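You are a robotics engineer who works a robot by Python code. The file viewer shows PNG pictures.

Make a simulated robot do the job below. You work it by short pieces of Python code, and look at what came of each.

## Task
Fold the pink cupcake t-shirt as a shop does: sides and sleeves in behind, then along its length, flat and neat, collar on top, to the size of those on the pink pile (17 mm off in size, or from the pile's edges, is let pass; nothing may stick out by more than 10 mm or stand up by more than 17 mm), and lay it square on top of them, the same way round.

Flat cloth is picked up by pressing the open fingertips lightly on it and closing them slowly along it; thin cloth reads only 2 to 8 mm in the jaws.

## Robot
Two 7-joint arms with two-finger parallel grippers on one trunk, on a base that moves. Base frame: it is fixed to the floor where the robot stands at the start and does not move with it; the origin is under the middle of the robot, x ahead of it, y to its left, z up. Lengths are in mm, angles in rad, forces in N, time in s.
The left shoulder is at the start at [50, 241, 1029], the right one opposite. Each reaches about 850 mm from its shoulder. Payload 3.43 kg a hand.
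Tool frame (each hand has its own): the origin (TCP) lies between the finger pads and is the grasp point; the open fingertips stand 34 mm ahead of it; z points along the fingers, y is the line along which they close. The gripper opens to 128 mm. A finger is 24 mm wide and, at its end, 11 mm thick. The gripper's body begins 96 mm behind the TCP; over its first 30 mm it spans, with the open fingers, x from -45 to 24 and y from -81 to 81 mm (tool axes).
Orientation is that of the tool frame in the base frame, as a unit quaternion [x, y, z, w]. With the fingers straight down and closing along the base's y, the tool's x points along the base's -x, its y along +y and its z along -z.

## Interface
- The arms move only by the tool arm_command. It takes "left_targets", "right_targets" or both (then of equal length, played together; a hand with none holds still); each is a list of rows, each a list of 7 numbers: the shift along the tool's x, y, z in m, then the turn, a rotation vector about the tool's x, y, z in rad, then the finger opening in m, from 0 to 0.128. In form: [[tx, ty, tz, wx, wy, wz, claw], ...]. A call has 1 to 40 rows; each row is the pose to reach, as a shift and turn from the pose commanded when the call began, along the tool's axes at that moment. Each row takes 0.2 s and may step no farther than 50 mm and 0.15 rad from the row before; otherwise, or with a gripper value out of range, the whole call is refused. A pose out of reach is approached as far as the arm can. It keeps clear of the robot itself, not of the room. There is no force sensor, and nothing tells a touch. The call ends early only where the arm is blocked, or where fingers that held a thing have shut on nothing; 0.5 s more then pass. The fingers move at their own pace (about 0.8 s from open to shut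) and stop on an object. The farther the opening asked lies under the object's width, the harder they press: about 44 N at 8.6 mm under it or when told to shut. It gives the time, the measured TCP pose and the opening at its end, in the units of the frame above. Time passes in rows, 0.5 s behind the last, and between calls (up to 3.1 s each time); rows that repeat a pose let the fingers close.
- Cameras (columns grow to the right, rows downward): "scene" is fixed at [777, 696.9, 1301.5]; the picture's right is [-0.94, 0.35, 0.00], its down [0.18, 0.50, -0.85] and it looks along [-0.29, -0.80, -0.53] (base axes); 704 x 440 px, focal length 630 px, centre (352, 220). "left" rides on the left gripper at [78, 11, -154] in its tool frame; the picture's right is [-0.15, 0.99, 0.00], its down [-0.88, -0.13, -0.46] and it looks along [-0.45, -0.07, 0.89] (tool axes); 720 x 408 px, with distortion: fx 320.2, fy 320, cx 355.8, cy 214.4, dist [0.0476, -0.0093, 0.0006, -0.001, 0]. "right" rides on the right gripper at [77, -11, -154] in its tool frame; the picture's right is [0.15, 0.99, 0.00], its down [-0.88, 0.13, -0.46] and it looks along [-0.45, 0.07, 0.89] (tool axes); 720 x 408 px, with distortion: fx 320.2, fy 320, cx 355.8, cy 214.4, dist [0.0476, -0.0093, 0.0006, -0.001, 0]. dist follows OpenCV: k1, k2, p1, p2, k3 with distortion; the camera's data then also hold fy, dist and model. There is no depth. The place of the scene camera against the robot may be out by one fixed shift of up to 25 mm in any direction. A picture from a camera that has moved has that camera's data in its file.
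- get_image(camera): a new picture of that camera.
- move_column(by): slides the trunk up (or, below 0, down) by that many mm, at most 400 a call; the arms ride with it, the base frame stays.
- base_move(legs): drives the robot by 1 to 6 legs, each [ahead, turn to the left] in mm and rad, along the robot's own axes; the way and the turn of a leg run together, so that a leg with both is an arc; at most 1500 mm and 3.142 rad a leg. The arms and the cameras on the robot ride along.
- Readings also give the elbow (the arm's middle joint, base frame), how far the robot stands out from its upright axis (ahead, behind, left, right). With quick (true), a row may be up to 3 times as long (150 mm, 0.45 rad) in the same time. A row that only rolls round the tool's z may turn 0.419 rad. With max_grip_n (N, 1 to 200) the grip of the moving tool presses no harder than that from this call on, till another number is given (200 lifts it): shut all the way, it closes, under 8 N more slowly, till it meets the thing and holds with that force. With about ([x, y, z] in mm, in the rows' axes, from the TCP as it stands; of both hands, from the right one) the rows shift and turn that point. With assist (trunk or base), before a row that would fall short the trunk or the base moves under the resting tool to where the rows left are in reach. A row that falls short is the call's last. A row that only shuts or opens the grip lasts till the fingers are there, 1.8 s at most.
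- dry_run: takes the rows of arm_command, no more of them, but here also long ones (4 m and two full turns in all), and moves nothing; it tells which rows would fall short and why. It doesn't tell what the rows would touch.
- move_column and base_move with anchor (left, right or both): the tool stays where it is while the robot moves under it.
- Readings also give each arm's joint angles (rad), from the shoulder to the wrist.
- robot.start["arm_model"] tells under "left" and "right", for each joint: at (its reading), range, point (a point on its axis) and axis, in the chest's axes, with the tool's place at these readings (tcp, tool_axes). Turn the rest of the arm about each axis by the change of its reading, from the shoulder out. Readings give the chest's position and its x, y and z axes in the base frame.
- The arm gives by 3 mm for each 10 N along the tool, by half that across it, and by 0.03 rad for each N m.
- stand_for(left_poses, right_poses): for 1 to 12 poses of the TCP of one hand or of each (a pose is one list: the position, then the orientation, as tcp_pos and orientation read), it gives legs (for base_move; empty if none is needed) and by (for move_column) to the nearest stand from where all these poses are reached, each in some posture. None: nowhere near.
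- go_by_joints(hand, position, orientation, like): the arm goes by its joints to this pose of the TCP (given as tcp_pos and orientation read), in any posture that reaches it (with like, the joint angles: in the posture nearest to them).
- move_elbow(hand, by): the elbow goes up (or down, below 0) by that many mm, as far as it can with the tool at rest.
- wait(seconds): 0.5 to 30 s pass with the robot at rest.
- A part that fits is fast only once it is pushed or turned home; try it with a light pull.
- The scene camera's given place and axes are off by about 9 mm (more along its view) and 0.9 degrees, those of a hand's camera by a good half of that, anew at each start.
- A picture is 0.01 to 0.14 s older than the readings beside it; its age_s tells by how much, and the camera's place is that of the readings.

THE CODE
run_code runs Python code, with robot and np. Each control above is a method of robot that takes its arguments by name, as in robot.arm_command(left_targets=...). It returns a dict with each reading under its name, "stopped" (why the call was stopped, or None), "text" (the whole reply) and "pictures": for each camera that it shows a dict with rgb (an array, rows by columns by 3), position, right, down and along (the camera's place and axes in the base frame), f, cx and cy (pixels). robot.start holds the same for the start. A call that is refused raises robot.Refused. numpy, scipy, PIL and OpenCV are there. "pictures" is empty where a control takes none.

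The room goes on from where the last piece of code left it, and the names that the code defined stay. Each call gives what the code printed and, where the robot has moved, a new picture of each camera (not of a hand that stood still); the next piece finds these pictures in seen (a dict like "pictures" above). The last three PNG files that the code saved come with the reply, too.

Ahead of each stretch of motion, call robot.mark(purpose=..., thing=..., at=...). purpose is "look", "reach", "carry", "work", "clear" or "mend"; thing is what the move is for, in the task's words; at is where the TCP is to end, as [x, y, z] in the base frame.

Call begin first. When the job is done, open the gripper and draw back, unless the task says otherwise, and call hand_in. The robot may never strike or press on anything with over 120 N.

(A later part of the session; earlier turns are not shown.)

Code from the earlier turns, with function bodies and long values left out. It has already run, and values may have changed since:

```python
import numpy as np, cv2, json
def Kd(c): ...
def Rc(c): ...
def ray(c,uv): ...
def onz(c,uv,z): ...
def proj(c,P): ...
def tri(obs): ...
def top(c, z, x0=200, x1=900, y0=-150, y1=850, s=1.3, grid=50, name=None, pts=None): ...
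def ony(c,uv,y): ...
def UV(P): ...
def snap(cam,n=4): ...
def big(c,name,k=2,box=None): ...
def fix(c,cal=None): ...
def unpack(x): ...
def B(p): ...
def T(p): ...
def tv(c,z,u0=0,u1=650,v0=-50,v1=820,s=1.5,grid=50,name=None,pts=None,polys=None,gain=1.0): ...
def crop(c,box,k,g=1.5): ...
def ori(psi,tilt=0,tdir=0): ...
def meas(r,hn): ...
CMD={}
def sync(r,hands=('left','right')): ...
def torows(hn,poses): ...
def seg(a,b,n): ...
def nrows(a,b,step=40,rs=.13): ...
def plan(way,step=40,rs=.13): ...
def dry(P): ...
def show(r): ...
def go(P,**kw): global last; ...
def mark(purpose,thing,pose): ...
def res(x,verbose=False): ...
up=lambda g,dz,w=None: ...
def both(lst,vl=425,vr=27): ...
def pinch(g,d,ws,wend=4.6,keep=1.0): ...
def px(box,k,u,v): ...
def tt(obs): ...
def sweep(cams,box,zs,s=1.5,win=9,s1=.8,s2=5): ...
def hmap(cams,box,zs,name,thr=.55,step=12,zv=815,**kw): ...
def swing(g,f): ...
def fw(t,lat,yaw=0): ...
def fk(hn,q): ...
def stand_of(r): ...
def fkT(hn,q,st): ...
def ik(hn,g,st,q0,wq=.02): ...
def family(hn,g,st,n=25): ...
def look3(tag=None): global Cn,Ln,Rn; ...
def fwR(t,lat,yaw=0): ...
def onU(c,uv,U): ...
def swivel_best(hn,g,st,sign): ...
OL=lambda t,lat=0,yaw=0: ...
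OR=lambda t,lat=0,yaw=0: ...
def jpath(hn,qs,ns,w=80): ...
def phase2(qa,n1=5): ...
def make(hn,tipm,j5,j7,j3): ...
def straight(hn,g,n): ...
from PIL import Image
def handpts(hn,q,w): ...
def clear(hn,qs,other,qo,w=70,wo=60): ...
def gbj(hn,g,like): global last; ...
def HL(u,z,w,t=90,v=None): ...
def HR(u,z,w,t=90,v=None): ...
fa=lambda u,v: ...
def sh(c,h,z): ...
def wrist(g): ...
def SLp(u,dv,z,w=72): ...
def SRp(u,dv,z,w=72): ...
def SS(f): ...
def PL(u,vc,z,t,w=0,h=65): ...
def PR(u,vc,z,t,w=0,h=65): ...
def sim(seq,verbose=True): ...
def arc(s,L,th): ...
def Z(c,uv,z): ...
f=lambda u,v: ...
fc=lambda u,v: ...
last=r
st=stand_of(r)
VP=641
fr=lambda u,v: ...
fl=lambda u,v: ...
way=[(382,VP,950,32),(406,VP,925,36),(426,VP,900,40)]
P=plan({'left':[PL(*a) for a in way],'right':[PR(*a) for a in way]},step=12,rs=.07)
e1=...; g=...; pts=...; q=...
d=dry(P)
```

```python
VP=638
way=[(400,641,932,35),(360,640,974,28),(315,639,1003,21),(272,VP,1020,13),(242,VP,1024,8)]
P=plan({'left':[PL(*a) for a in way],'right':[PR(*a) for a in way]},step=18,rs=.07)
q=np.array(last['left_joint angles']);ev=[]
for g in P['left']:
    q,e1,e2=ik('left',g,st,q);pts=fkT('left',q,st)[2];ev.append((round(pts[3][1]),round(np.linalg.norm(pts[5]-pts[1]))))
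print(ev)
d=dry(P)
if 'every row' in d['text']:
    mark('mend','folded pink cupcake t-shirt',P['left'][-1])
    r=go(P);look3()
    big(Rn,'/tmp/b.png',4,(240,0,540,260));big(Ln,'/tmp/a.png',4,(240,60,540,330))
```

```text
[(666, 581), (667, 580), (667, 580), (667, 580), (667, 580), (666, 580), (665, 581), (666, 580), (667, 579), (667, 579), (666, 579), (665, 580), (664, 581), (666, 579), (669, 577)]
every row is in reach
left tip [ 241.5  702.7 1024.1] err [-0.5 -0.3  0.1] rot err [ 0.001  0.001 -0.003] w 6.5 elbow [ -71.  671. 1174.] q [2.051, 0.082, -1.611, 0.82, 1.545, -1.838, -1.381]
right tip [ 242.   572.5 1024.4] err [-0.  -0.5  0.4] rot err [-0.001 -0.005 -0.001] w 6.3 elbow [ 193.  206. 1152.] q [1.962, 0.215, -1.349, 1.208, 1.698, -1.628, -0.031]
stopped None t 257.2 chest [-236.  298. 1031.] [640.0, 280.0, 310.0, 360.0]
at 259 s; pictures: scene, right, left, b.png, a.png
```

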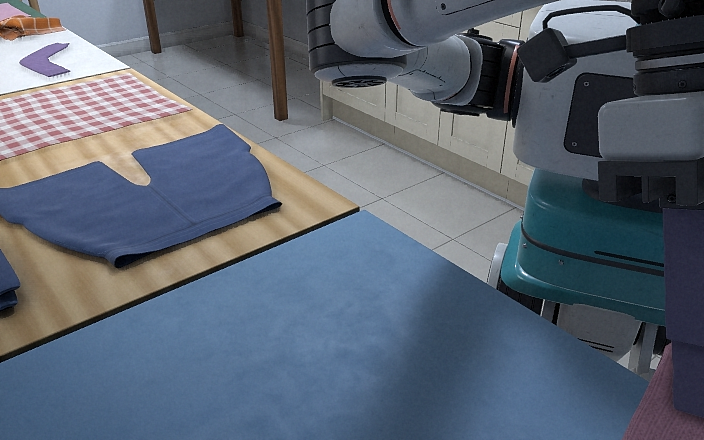

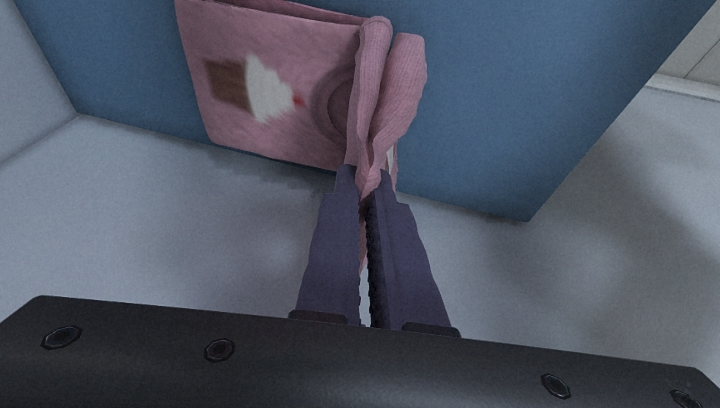

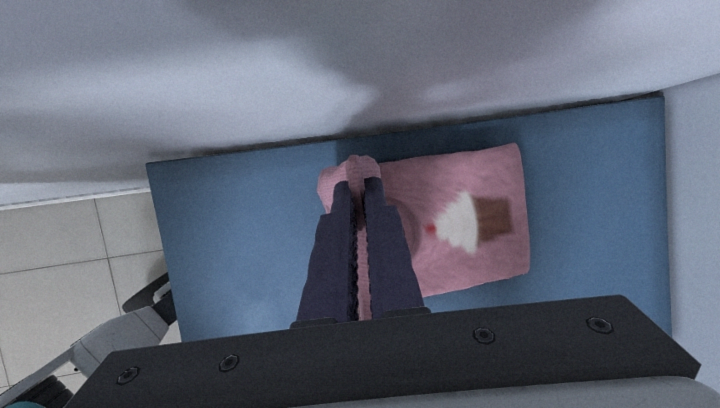

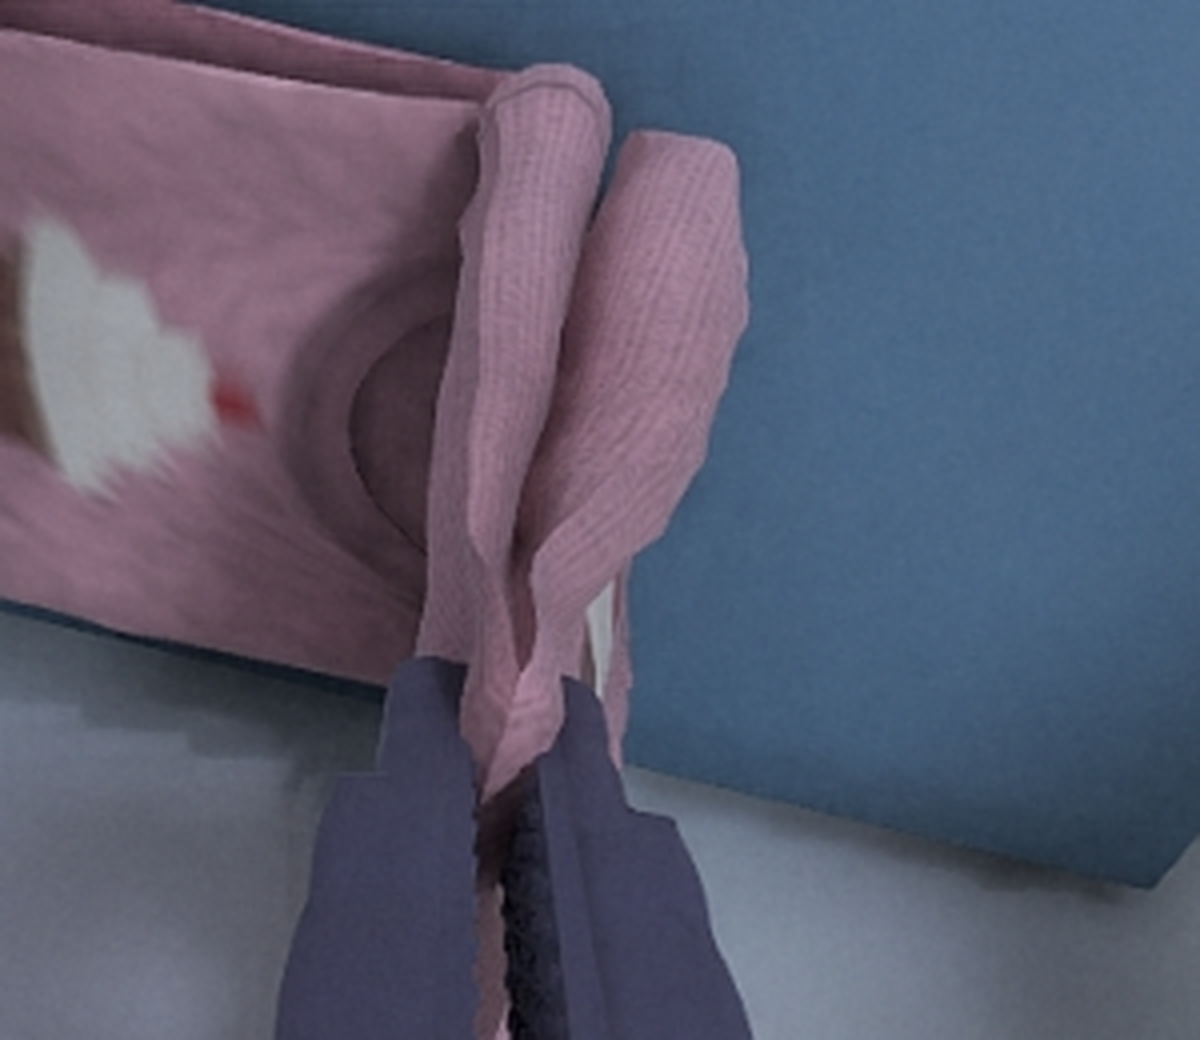

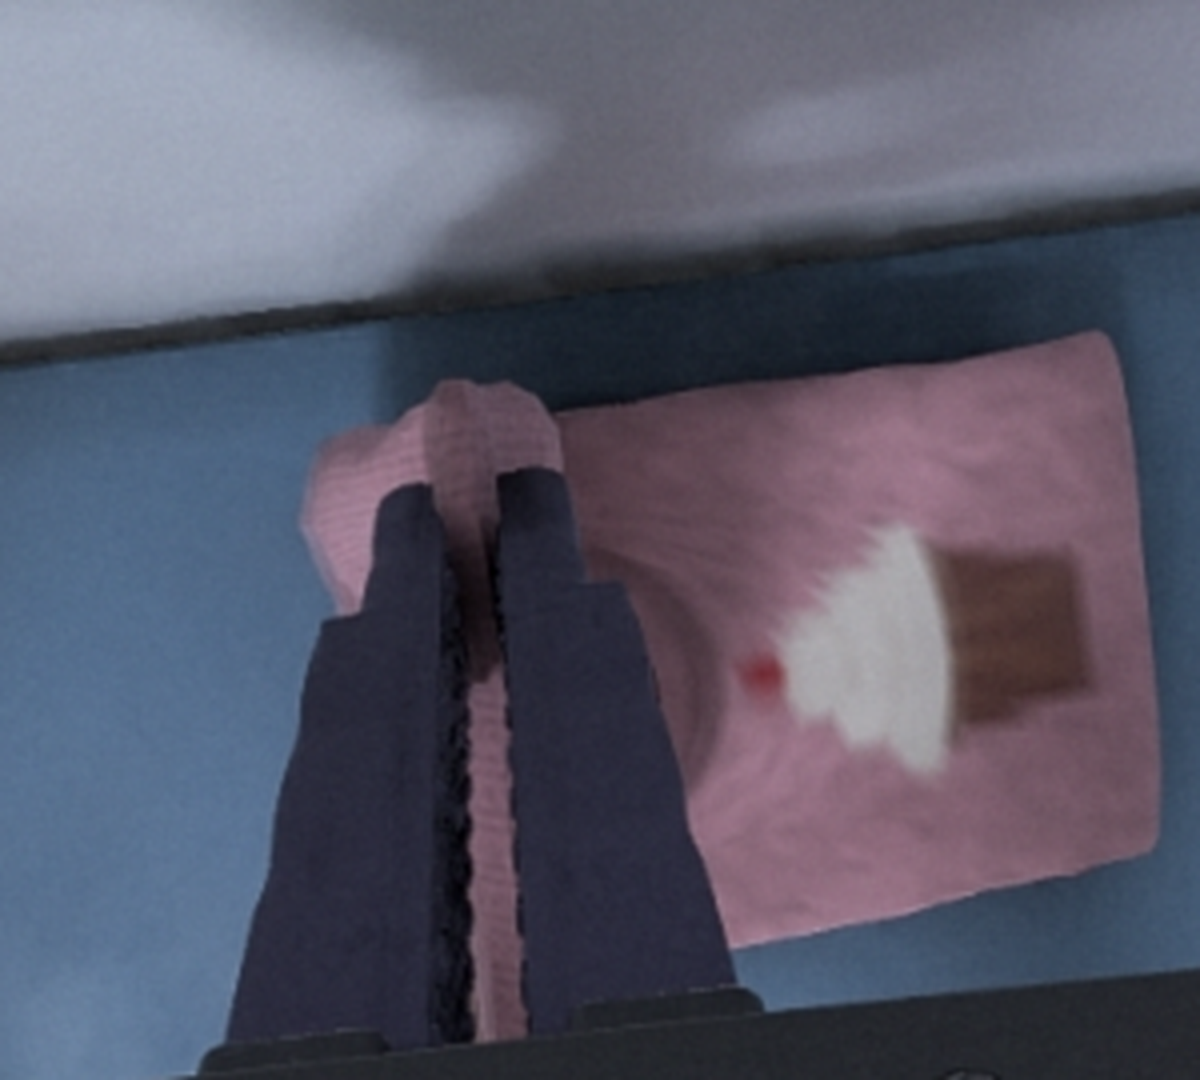

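```python
fr=lambda u,v:(240+u/4,v/4);fl=lambda u,v:(240+u/4,60+v/4)
print('hem R far/mid/near',Z(Rn,fr(480,115),847),Z(Rn,fr(550,65),847),Z(Rn,fr(610,125),847),'sh R',Z(Rn,fr(635,132),850),Z(Rn,fr(735,150),850))
print('hem L',Z(Ln,fl(555,415),843),Z(Ln,fl(510,380),843),'sh L',Z(Ln,fl(340,432),860))
way=[(234,VP,1016,6.5),(238,VP,1007,7),(250,VP,1002,8),(264,VP,997,10),(282,VP,993,14),(305,VP,988,19),(330,VP,978,23),(352,VP,961,27),(372,VP,938,30)]
P=plan({'left':[PL(*a) for a in way],'right':[PR(*a) for a in way]},step=14,rs=.07)
q=np.array(last['left_joint angles']);ev=[]
for g in P['left']:
    q,e1,e2=ik('left',g,st,q);pts=fkT('left',q,st)[2];ev.append((round(pts[3][1]),round(np.linalg.norm(pts[5]-pts[1]))))
print(ev)
d=dry(P)
if 'every row' in d['text']:
    mark('carry','folded pink cupcake t-shirt',PL(440,VP,848,41))
    r=go(P);look3()
    big(Rn,'/tmp/b.png',3,(290,30,690,330))
    tv(Rn,838,180,500,480,780,s=3,grid=20,name='/tmp/c.png');tv(Ln,838,180,500,480,780,s=3,grid=20,name='/tmp/a.png')
```

```text
hem R far/mid/near [[281. 548. 847.]] [[267. 535. 847.]] [[252. 544. 847.]] sh R [[246. 543. 850.]] [[224. 543. 850.]]
hem L [[288. 727. 843.]] [[276. 739. 843.]] sh L [[224. 730. 860.]]
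[(675, 573), (678, 570), (672, 575), (669, 577), (670, 576), (672, 575), (674, 574), (675, 573), (674, 574), (672, 575), (674, 574), (675, 574), (675, 574), (674, 574), (674, 575)]
every row is in reach
left tip [371.  702.5 937.5] err [-1.  -0.5 -0.5] rot err [ 0.001 -0.002  0.001] w 6.5 elbow [ -46.  675. 1114.] q [1.85, 0.058, -1.667, 0.848, 1.333, -1.318, -1.155]
right tip [371.6 571.9 938.2] err [-0.4 -1.1  0.2] rot err [ 0.004  0.    -0.004] w 6.3 elbow [ 215.  184. 1112.] q [1.845, 0.316, -1.576, 1.33, 1.314, -1.323, -0.098]
stopped None t 262.5 chest [-237.  298. 1030.] [740.0, 280.0, 300.0, 380.0]
at 262 s; pictures: scene, right, left, b.png, c.png, a.png
```

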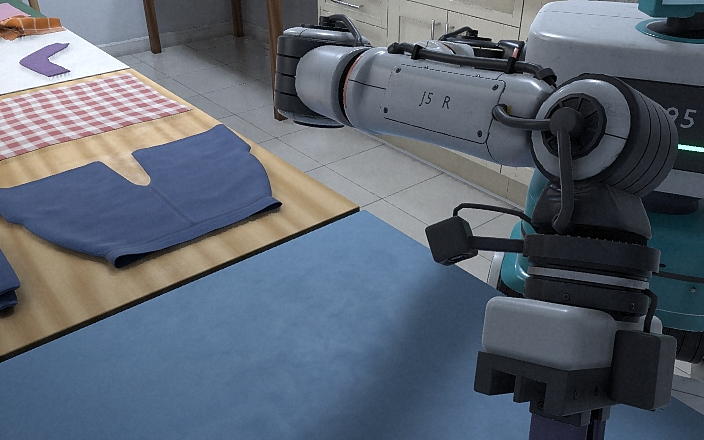

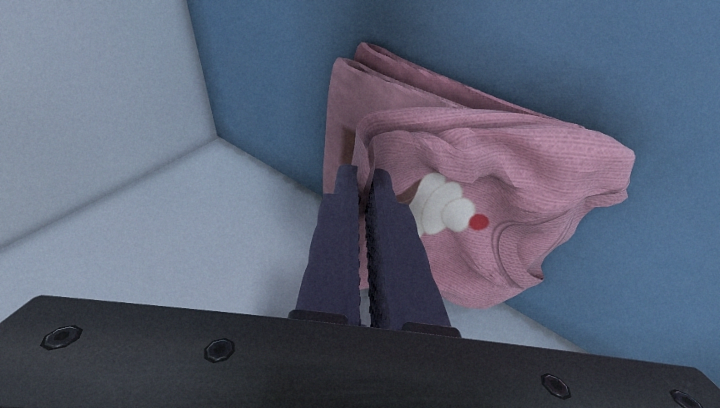

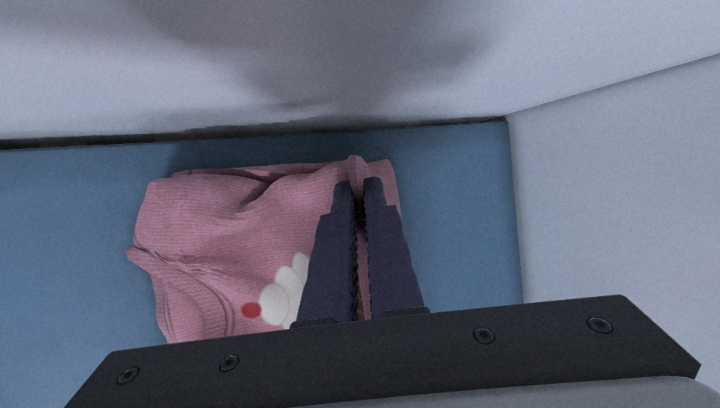

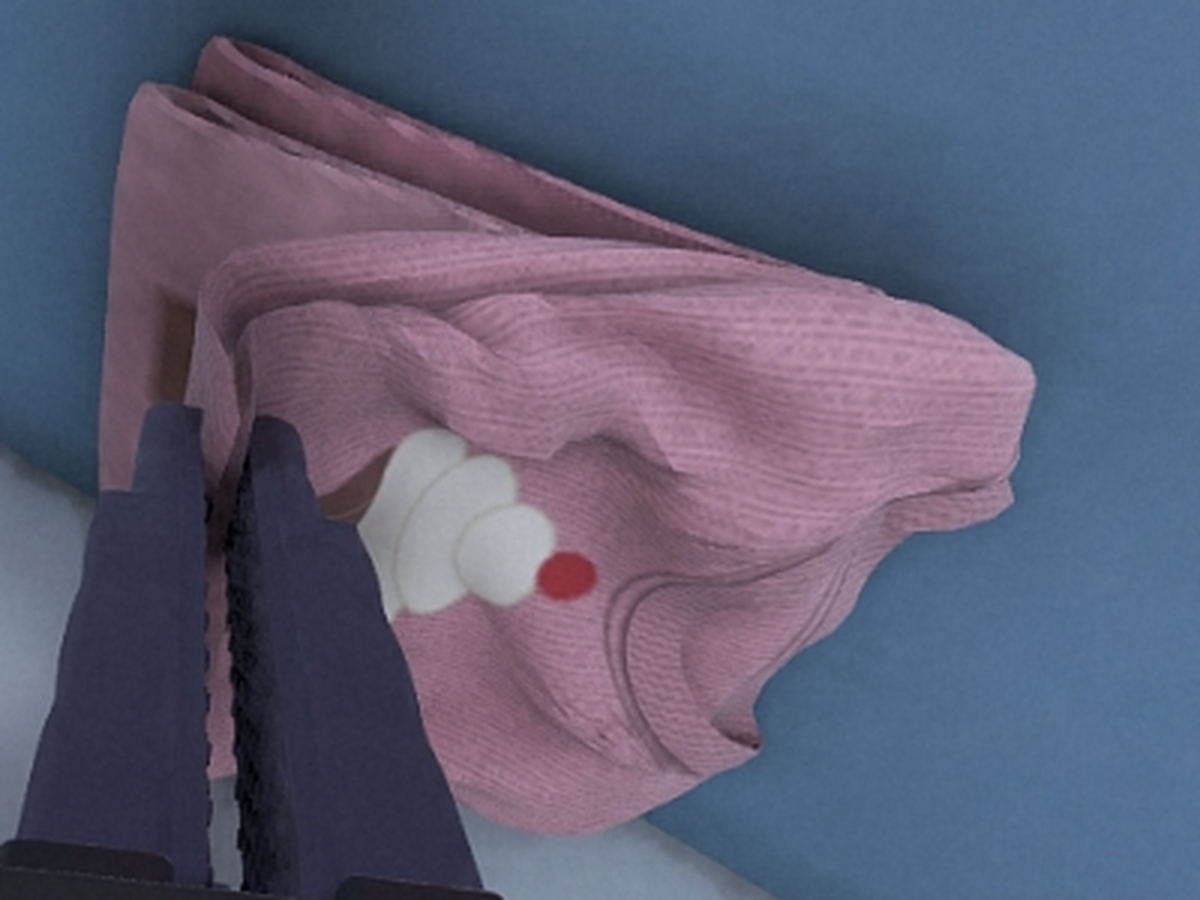

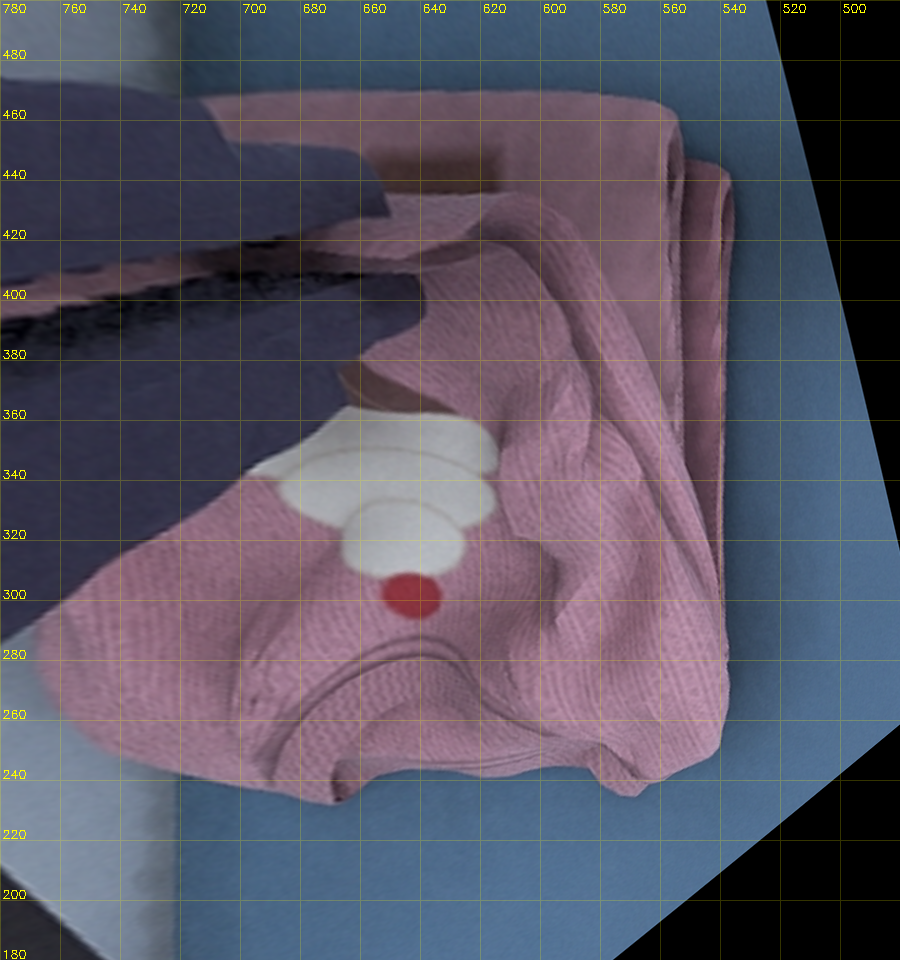

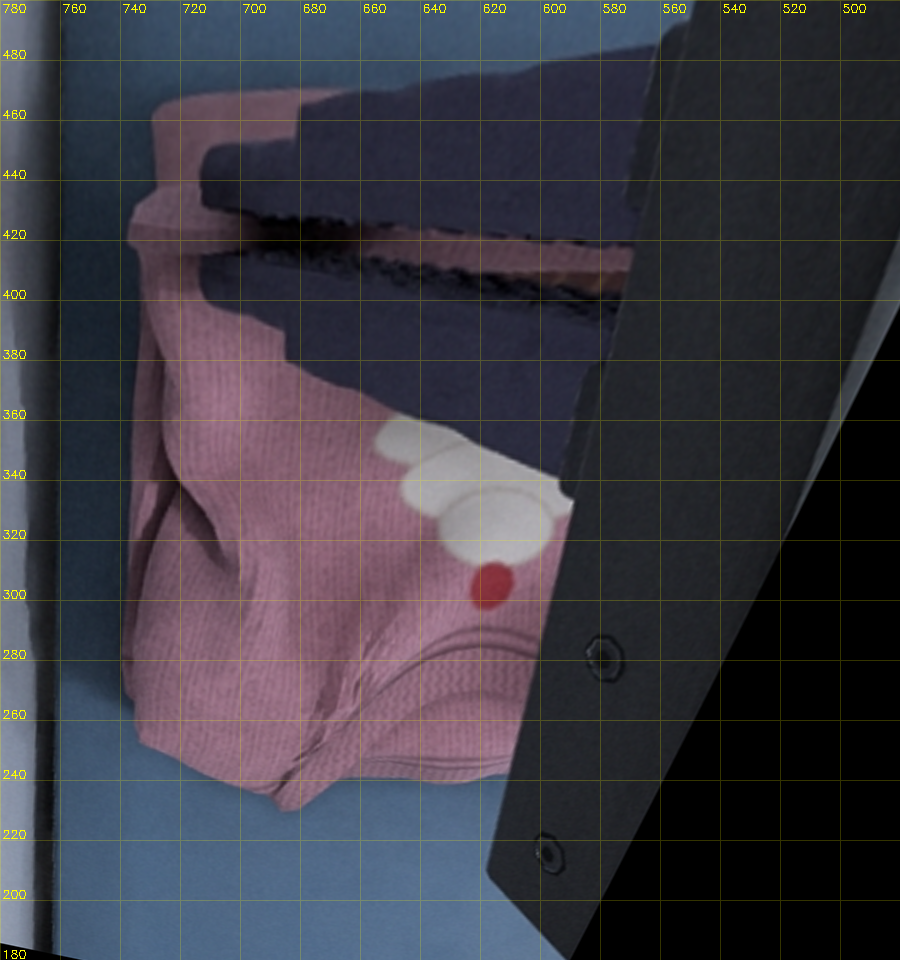

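```python
way=[(392,VP,912,33),(410,VP,884,36),(422,VP,862,39),(432,VP,852,40),(438,VP,850,41)]
P=plan({'left':[PL(*a) for a in way],'right':[PR(*a) for a in way]},step=12,rs=.07)
q=np.array(last['left_joint angles']);ev=[]
for g in P['left']:
    q,e1,e2=ik('left',g,st,q);pts=fkT('left',q,st)[2];ev.append((round(pts[3][1]),round(np.linalg.norm(pts[5]-pts[1]))))
print(ev)
d=dry(P)
if 'every row' in d['text']:
    r=go(P);look3()
    big(Rn,'/tmp/b.png',3,(320,60,720,360))
    tv(Rn,845,180,500,480,780,s=3,grid=20,name='/tmp/c.png');tv(Ln,845,180,500,480,780,s=3,grid=20,name='/tmp/a.png')
```

```text
[(673, 575), (672, 576), (671, 577), (670, 577), (669, 578), (668, 579), (669, 578), (669, 578), (669, 578), (665, 581), (660, 584), (656, 587)]
every row is in reach
left tip [436.2 703.  850.2] err [-1.8  0.   0.2] rot err [ 0.005 -0.     0.003] w 6.5 elbow [ -26.  658. 1054.] q [1.66, -0.024, -1.758, 0.723, 1.159, -0.976, -1.0]
right tip [437.6 572.6 851.2] err [-0.4 -0.4  1.2] rot err [-0.002 -0.     0.001] w 6.3 elbow [ 224.  185. 1065.] q [1.698, 0.326, -1.731, 1.312, 1.009, -1.096, -0.023]
stopped None t 265.4 chest [-237.  298. 1030.] [800.0, 280.0, 290.0, 390.0]
at 268 s; pictures: scene, right, left, b.png, c.png, a.png
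```

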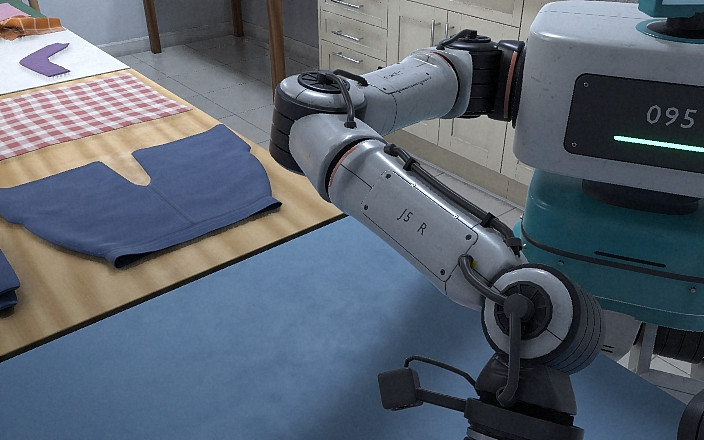

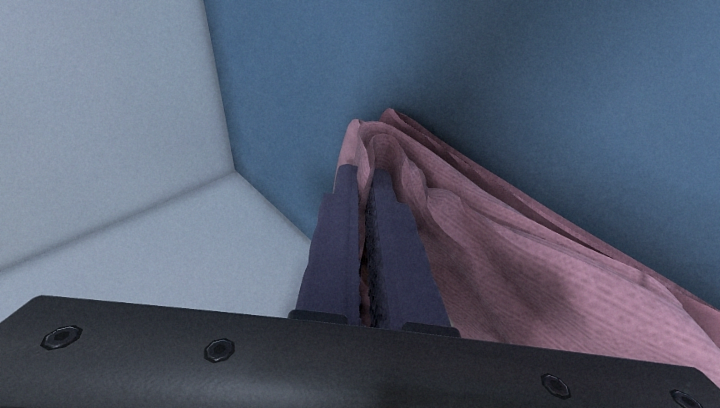

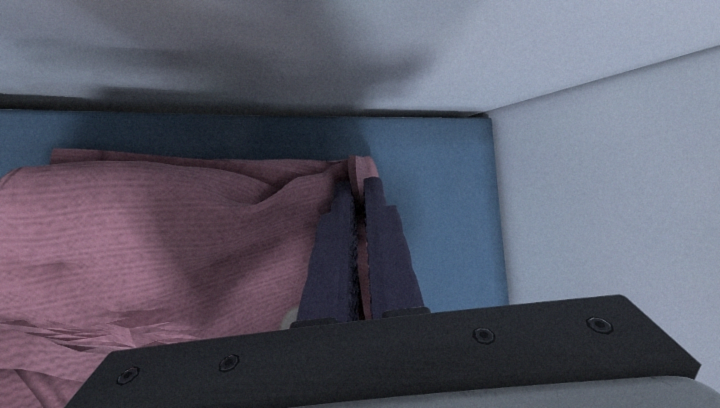

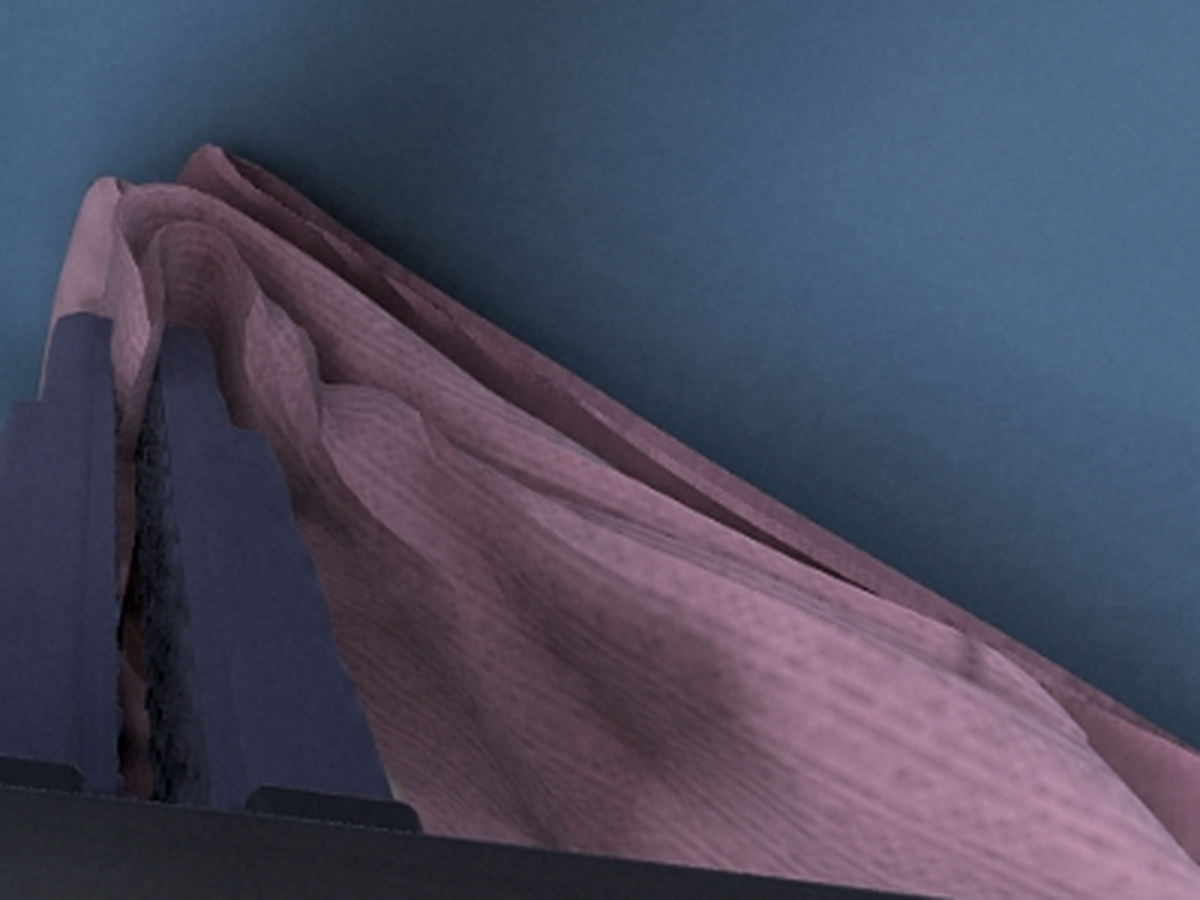

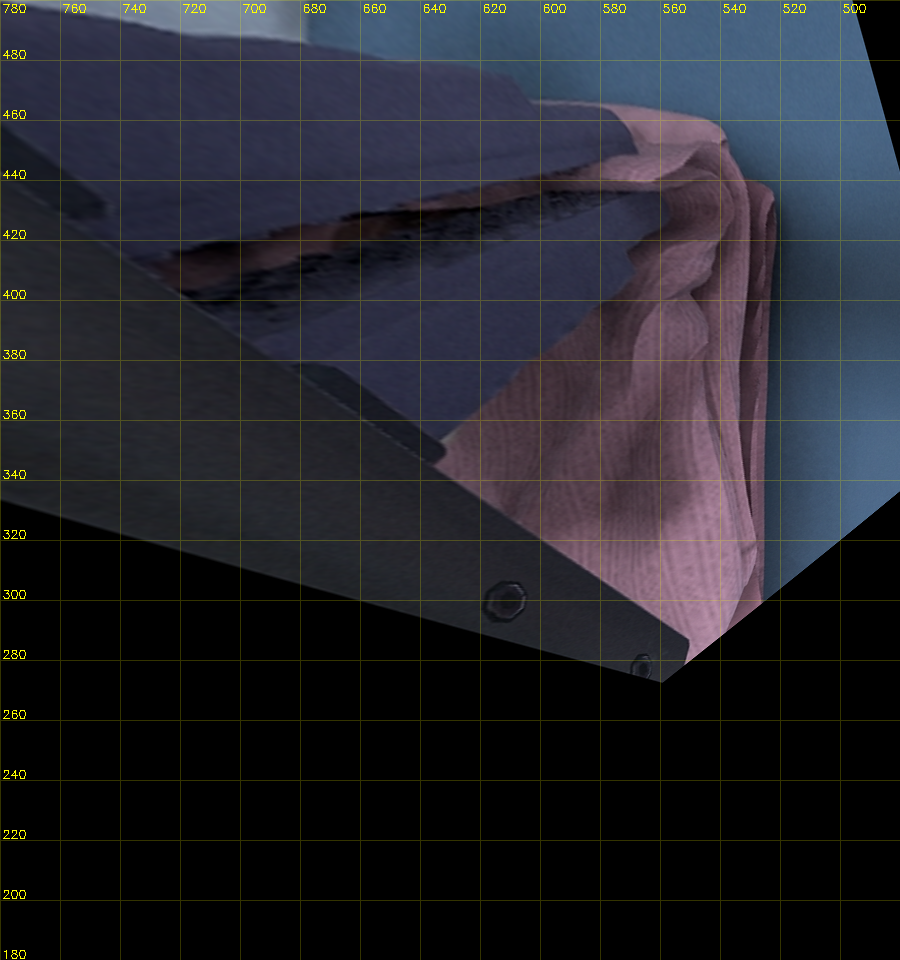

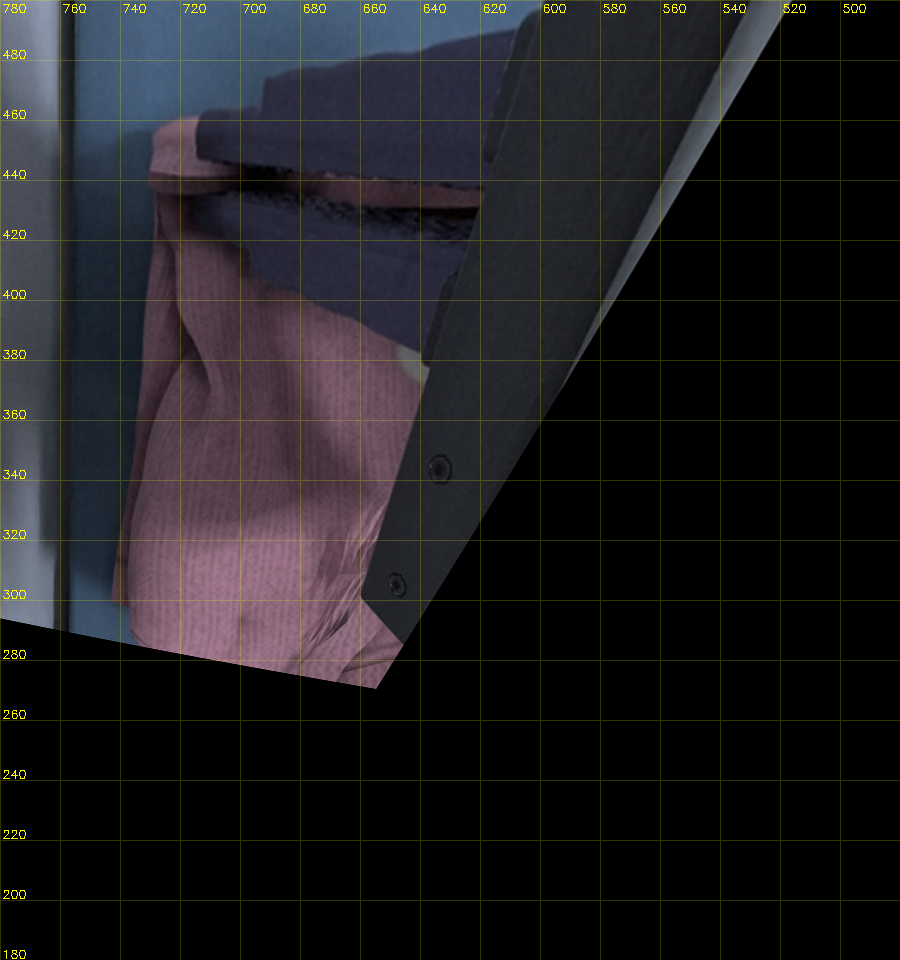

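```python
way=[(438,VP,855,41,0),(438,VP,855,41,20),(441,VP,859,42,34),(446,VP,862,43,34),(454,VP,864,44.5,34),(463,VP,867,46.5,34),(463,VP,882,47,34)]
P={'left':[PL(*a) for a in way],'right':[PR(*a) for a in way]}
keep=dict(CMD)
for k in P:CMD[k]=P[k][-1]
P2=plan({'left':[PL(435,VP,925,43,60),PL(365,VP-8,965,28,110)],'right':[PR(435,VP,925,43,60),PR(365,VP-14,965,28,110)]},step=30,rs=.1)
CMD.update(keep)
P={k:P[k]+P2[k] for k in P}
q=np.array(last['left_joint angles']);ev=[]
for g in P['left']:
    q,e1,e2=ik('left',g,st,q);pts=fkT('left',q,st)[2];ev.append((round(pts[3][1]),round(np.linalg.norm(pts[5]-pts[1]))))
print(ev)
d=dry(P)
if 'every row' in d['text']:
    mark('clear','folded pink cupcake t-shirt',P['left'][-1])
    r=go(P);look3()
    tv(Rn,848,220,520,490,790,s=3,grid=20,name='/tmp/c.png');tv(Ln,848,220,520,490,790,s=3,grid=20,name='/tmp/a.png')
    H=hmap([Ln,Rn],(245,500,525,750),np.arange(825,890,1.0),'/tmp/h.png',zv=852)
```

```text
[(656, 587), (656, 587), (656, 586), (654, 588), (648, 591), (643, 594), (645, 593), (656, 587), (662, 583), (664, 580), (663, 580), (659, 582)]
every row is in reach
left tip [363.8 694.6 965.1] err [-1.2 -0.4  0.1] rot err [ 0.002 -0.004 -0.004] w 110.3 elbow [ -45.  663. 1129.] q [1.901, 0.019, -1.653, 0.784, 1.382, -1.386, -1.213]
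right tip [364.7 558.6 965.8] err [-0.3 -0.4  0.8] rot err [-0.001  0.002 -0.001] w 110.2 elbow [ 213.  176. 1122.] q [1.881, 0.337, -1.525, 1.325, 1.377, -1.391, -0.14]
stopped None t 276.2 chest [-237.  298. 1030.] [770.0, 280.0, 290.0, 390.0]
at 276 s; pictures: scene, right, left, c.png, a.png, h.png
```

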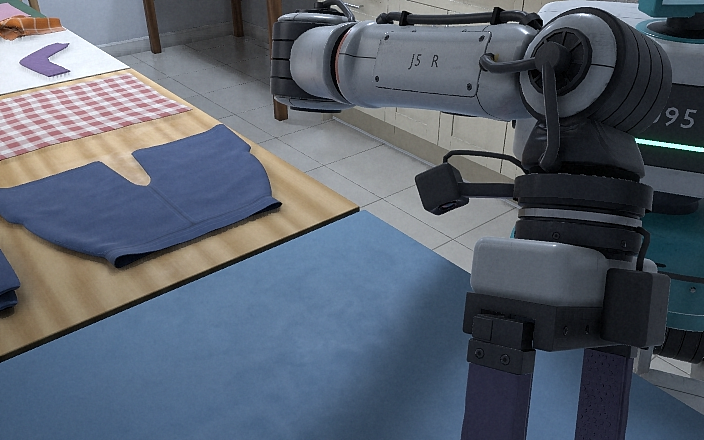

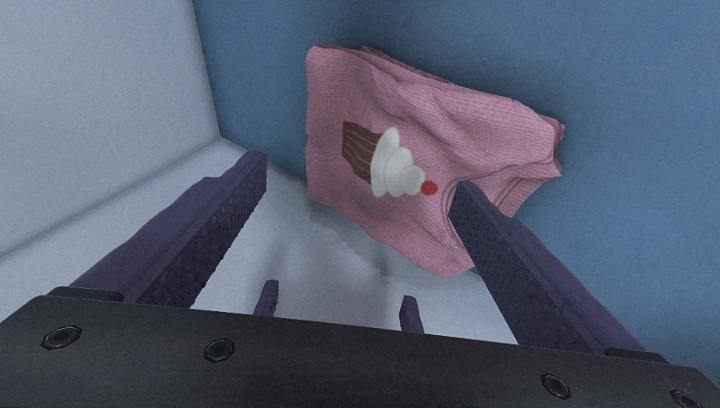

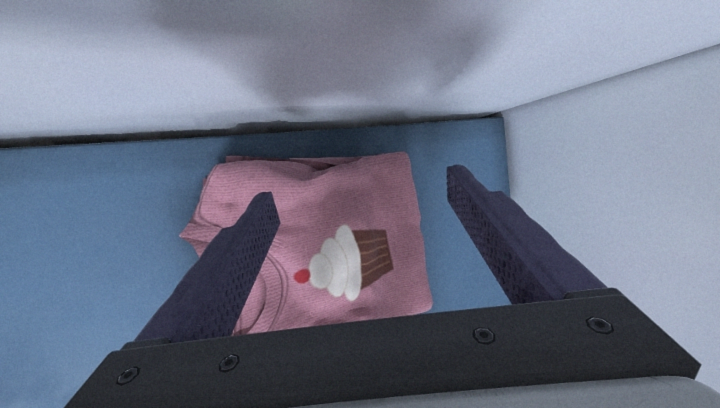

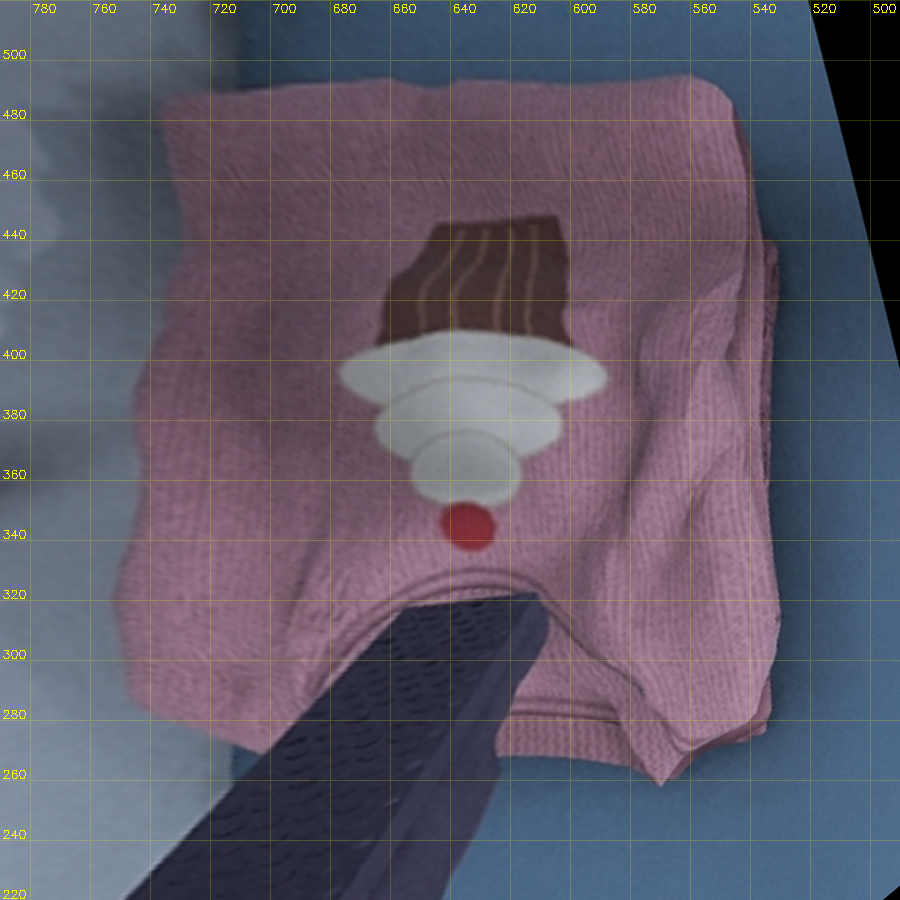

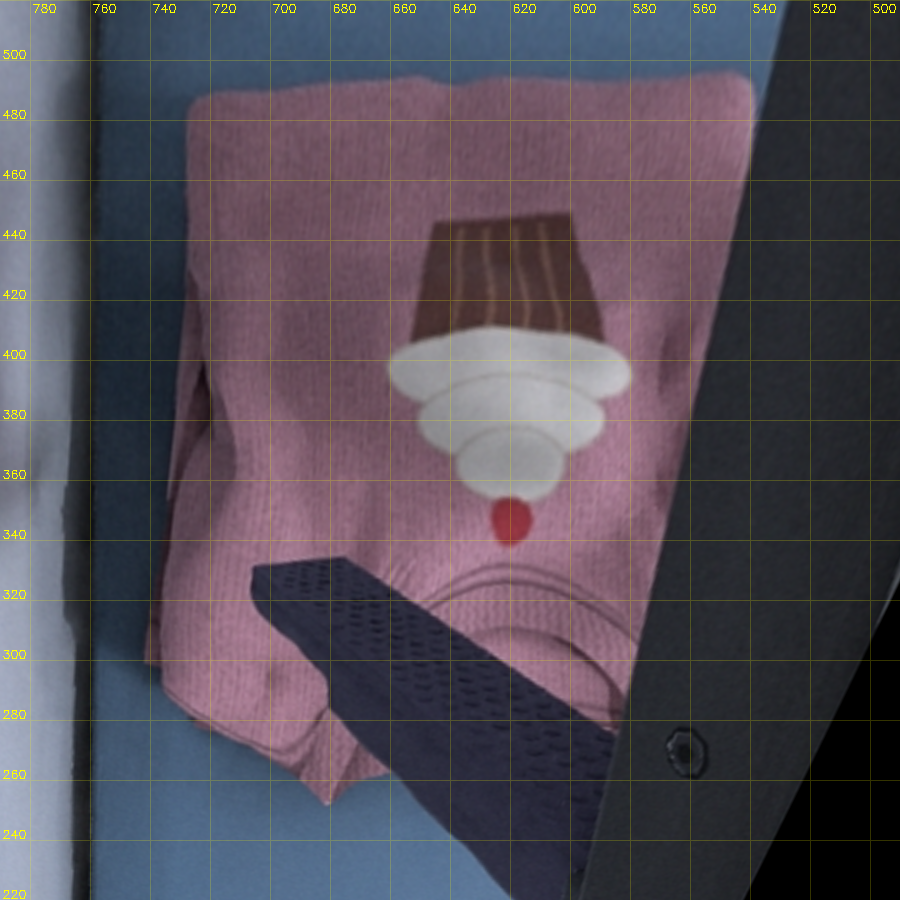

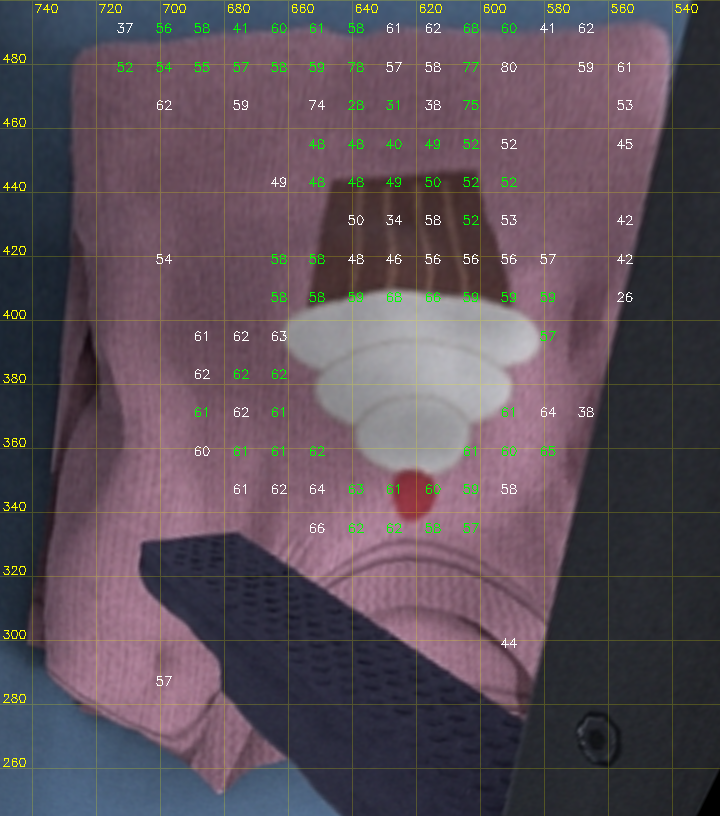

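```python
def L2(u,v,z,t,w,lat=20): return ((u,v,z),OL(t,lat),w)
def R2(u,v,z,t,w,lat=20): return ((u,v,z),OR(t,lat),w)
way=[(362,900,25,20),(360,868,24,20),(360,855,24,20)]
P=plan({'left':[L2(u,703,z,t,w) for u,z,t,w in way],'right':[R2(u,565,z,t,w) for u,z,t,w in way]},step=[22,16,6],rs=.07)
def elb(P):
    q=np.array(last['left_joint angles']);ev=[];s=stand_of(last)
    for g in P['left']:
        q,e1,e2=ik('left',g,s,q);pts=fkT('left',q,s)[2];ev.append((round(pts[3][1]),round(np.linalg.norm(pts[5]-pts[1]))))
    print(ev)
elb(P)
d=dry(P)
if 'every row' in d['text']:
    mark('mend','pink cupcake t-shirt',P['left'][-1])
    r=go(P);look3()
    tv(Rn,830,220,520,490,790,s=3,grid=20,name='/tmp/c.png');tv(Ln,850,220,520,490,790,s=3,grid=20,name='/tmp/a.png')
```

```text
[(664, 580), (667, 579), (669, 578), (671, 577), (672, 576), (673, 575), (673, 575), (674, 574)]
every row is in reach
left tip [359.3 702.7 855.5] err [-0.7 -0.3  0.5] rot err [ 0.003 -0.005 -0.003] w 19.6 elbow [ -38.  677. 1081.] q [1.745, 0.045, -1.73, 0.85, 1.328, -1.295, -1.145]
right tip [360.1 564.1 856.1] err [ 0.1 -0.9  1.1] rot err [ 0.001 -0.004 -0.003] w 20.1 elbow [ 226.  174. 1071.] q [1.71, 0.363, -1.599, 1.391, 1.292, -1.25, -0.051]
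stopped None t 278.2 chest [-237.  298. 1030.] [740.0, 280.0, 300.0, 390.0]
at 279 s; pictures: scene, right, left, c.png, a.png
```

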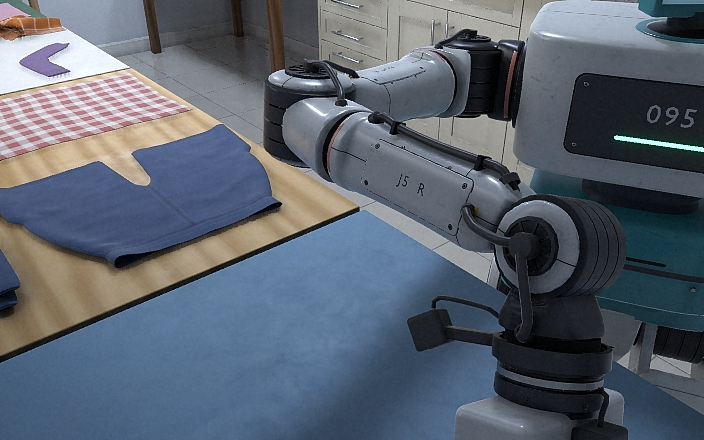

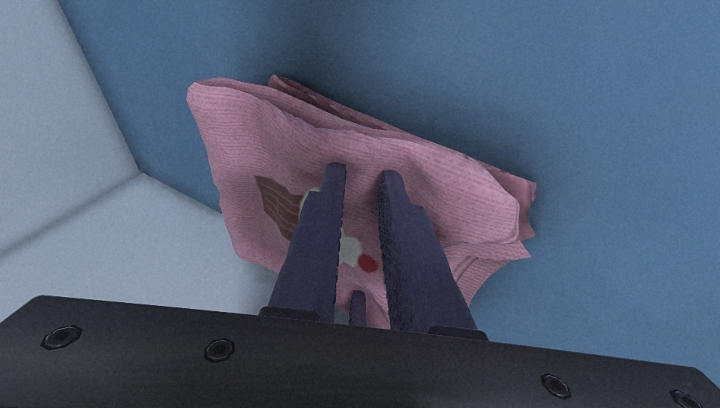

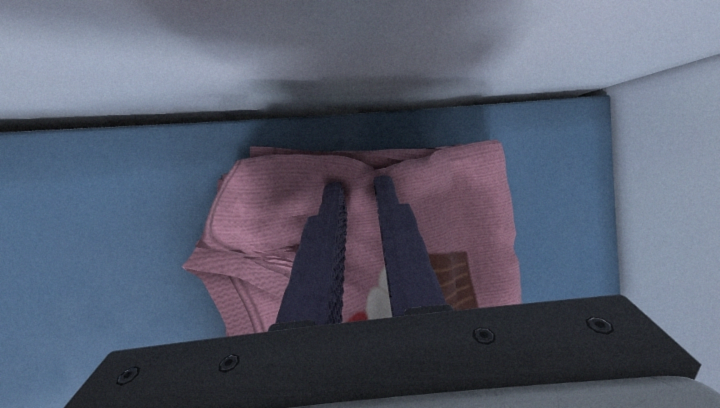

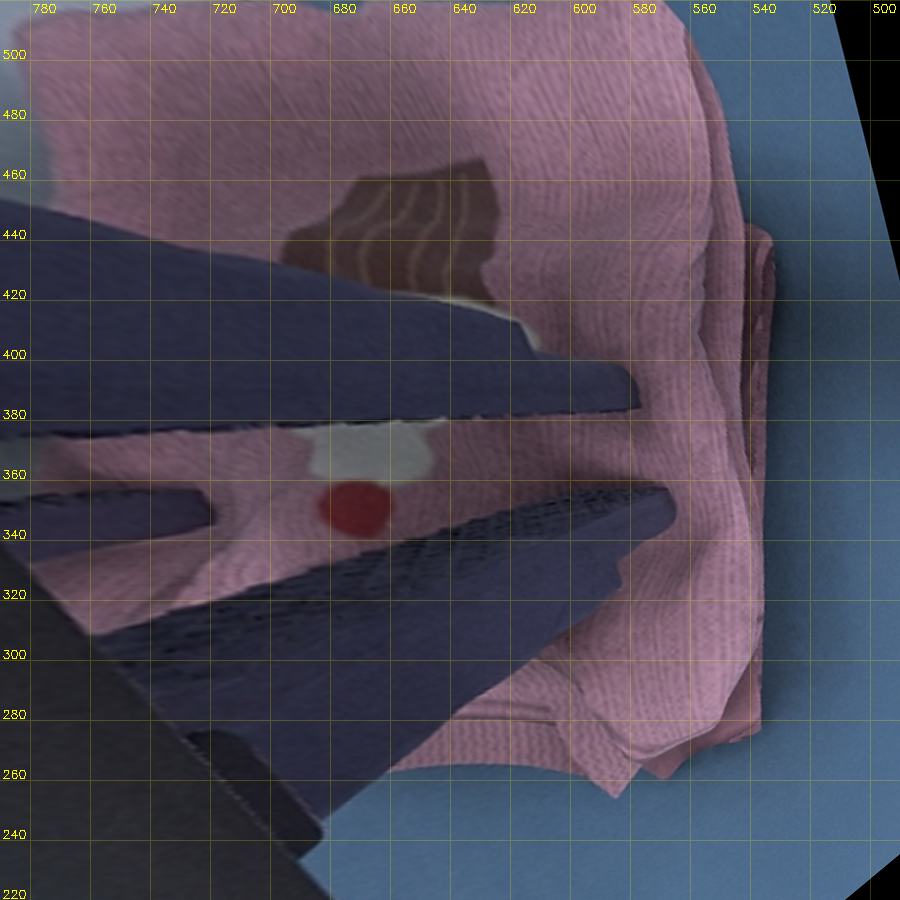

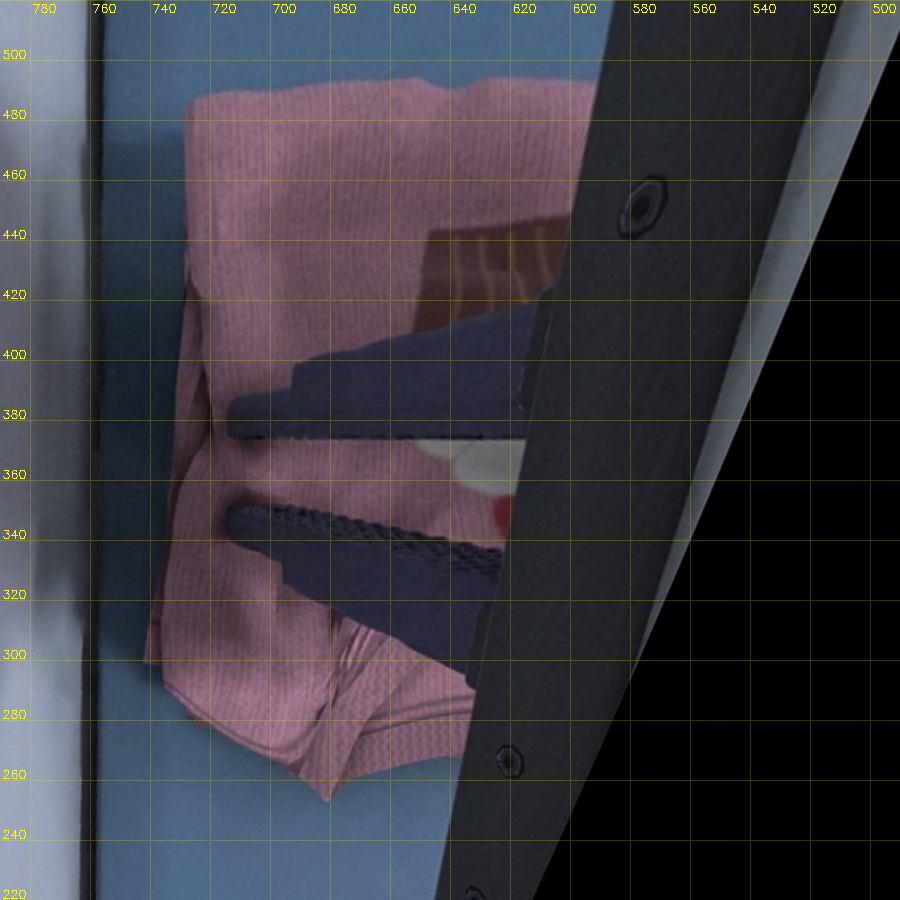

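```python
R0=Rn
way=[(360,24),(357,23.5),(354,23),(351,22.5)]
def zc(t): return 855-(21*np.sin(np.radians(24))+4.1*np.cos(np.radians(24)))+21*np.sin(np.radians(t))+4.1*np.cos(np.radians(t))
P={'left':[L2(u,703,zc(t)-2,t,20) for u,t in way],'right':[R2(u,565,zc(t)-.5,t,20) for u,t in way]}
mark('mend','pink cupcake t-shirt',L2(330,703,852,18,20))
r=go(P);look3()
a=tv(R0,812,230,490,510,600,s=4,grid=20);b=tv(Rn,812,230,490,510,600,s=4,grid=20)
Image.fromarray(np.hstack([a,b])).save('/tmp/c.png');tv(Ln,850,220,520,490,790,s=3,grid=20,name='/tmp/a.png')
```

```text
left tip [350.3 703.  852.8] err [-0.7 -0.   0.3] rot err [ 0.003 -0.002 -0.005] w 19.6 elbow [ -40.  679. 1082.] q [1.747, 0.056, -1.728, 0.869, 1.335, -1.325, -1.152]
right tip [350.8 564.5 854.5] err [-0.2 -0.5  0.4] rot err [-0.002 -0.001 -0.003] w 19.9 elbow [ 225.  174. 1075.] q [1.726, 0.36, -1.614, 1.396, 1.333, -1.248, -0.044]
stopped None t 280.7 chest [-237.  298. 1030.] [730.0, 280.0, 310.0, 390.0]
at 281 s; pictures: scene, right, left, c.png, a.png
```

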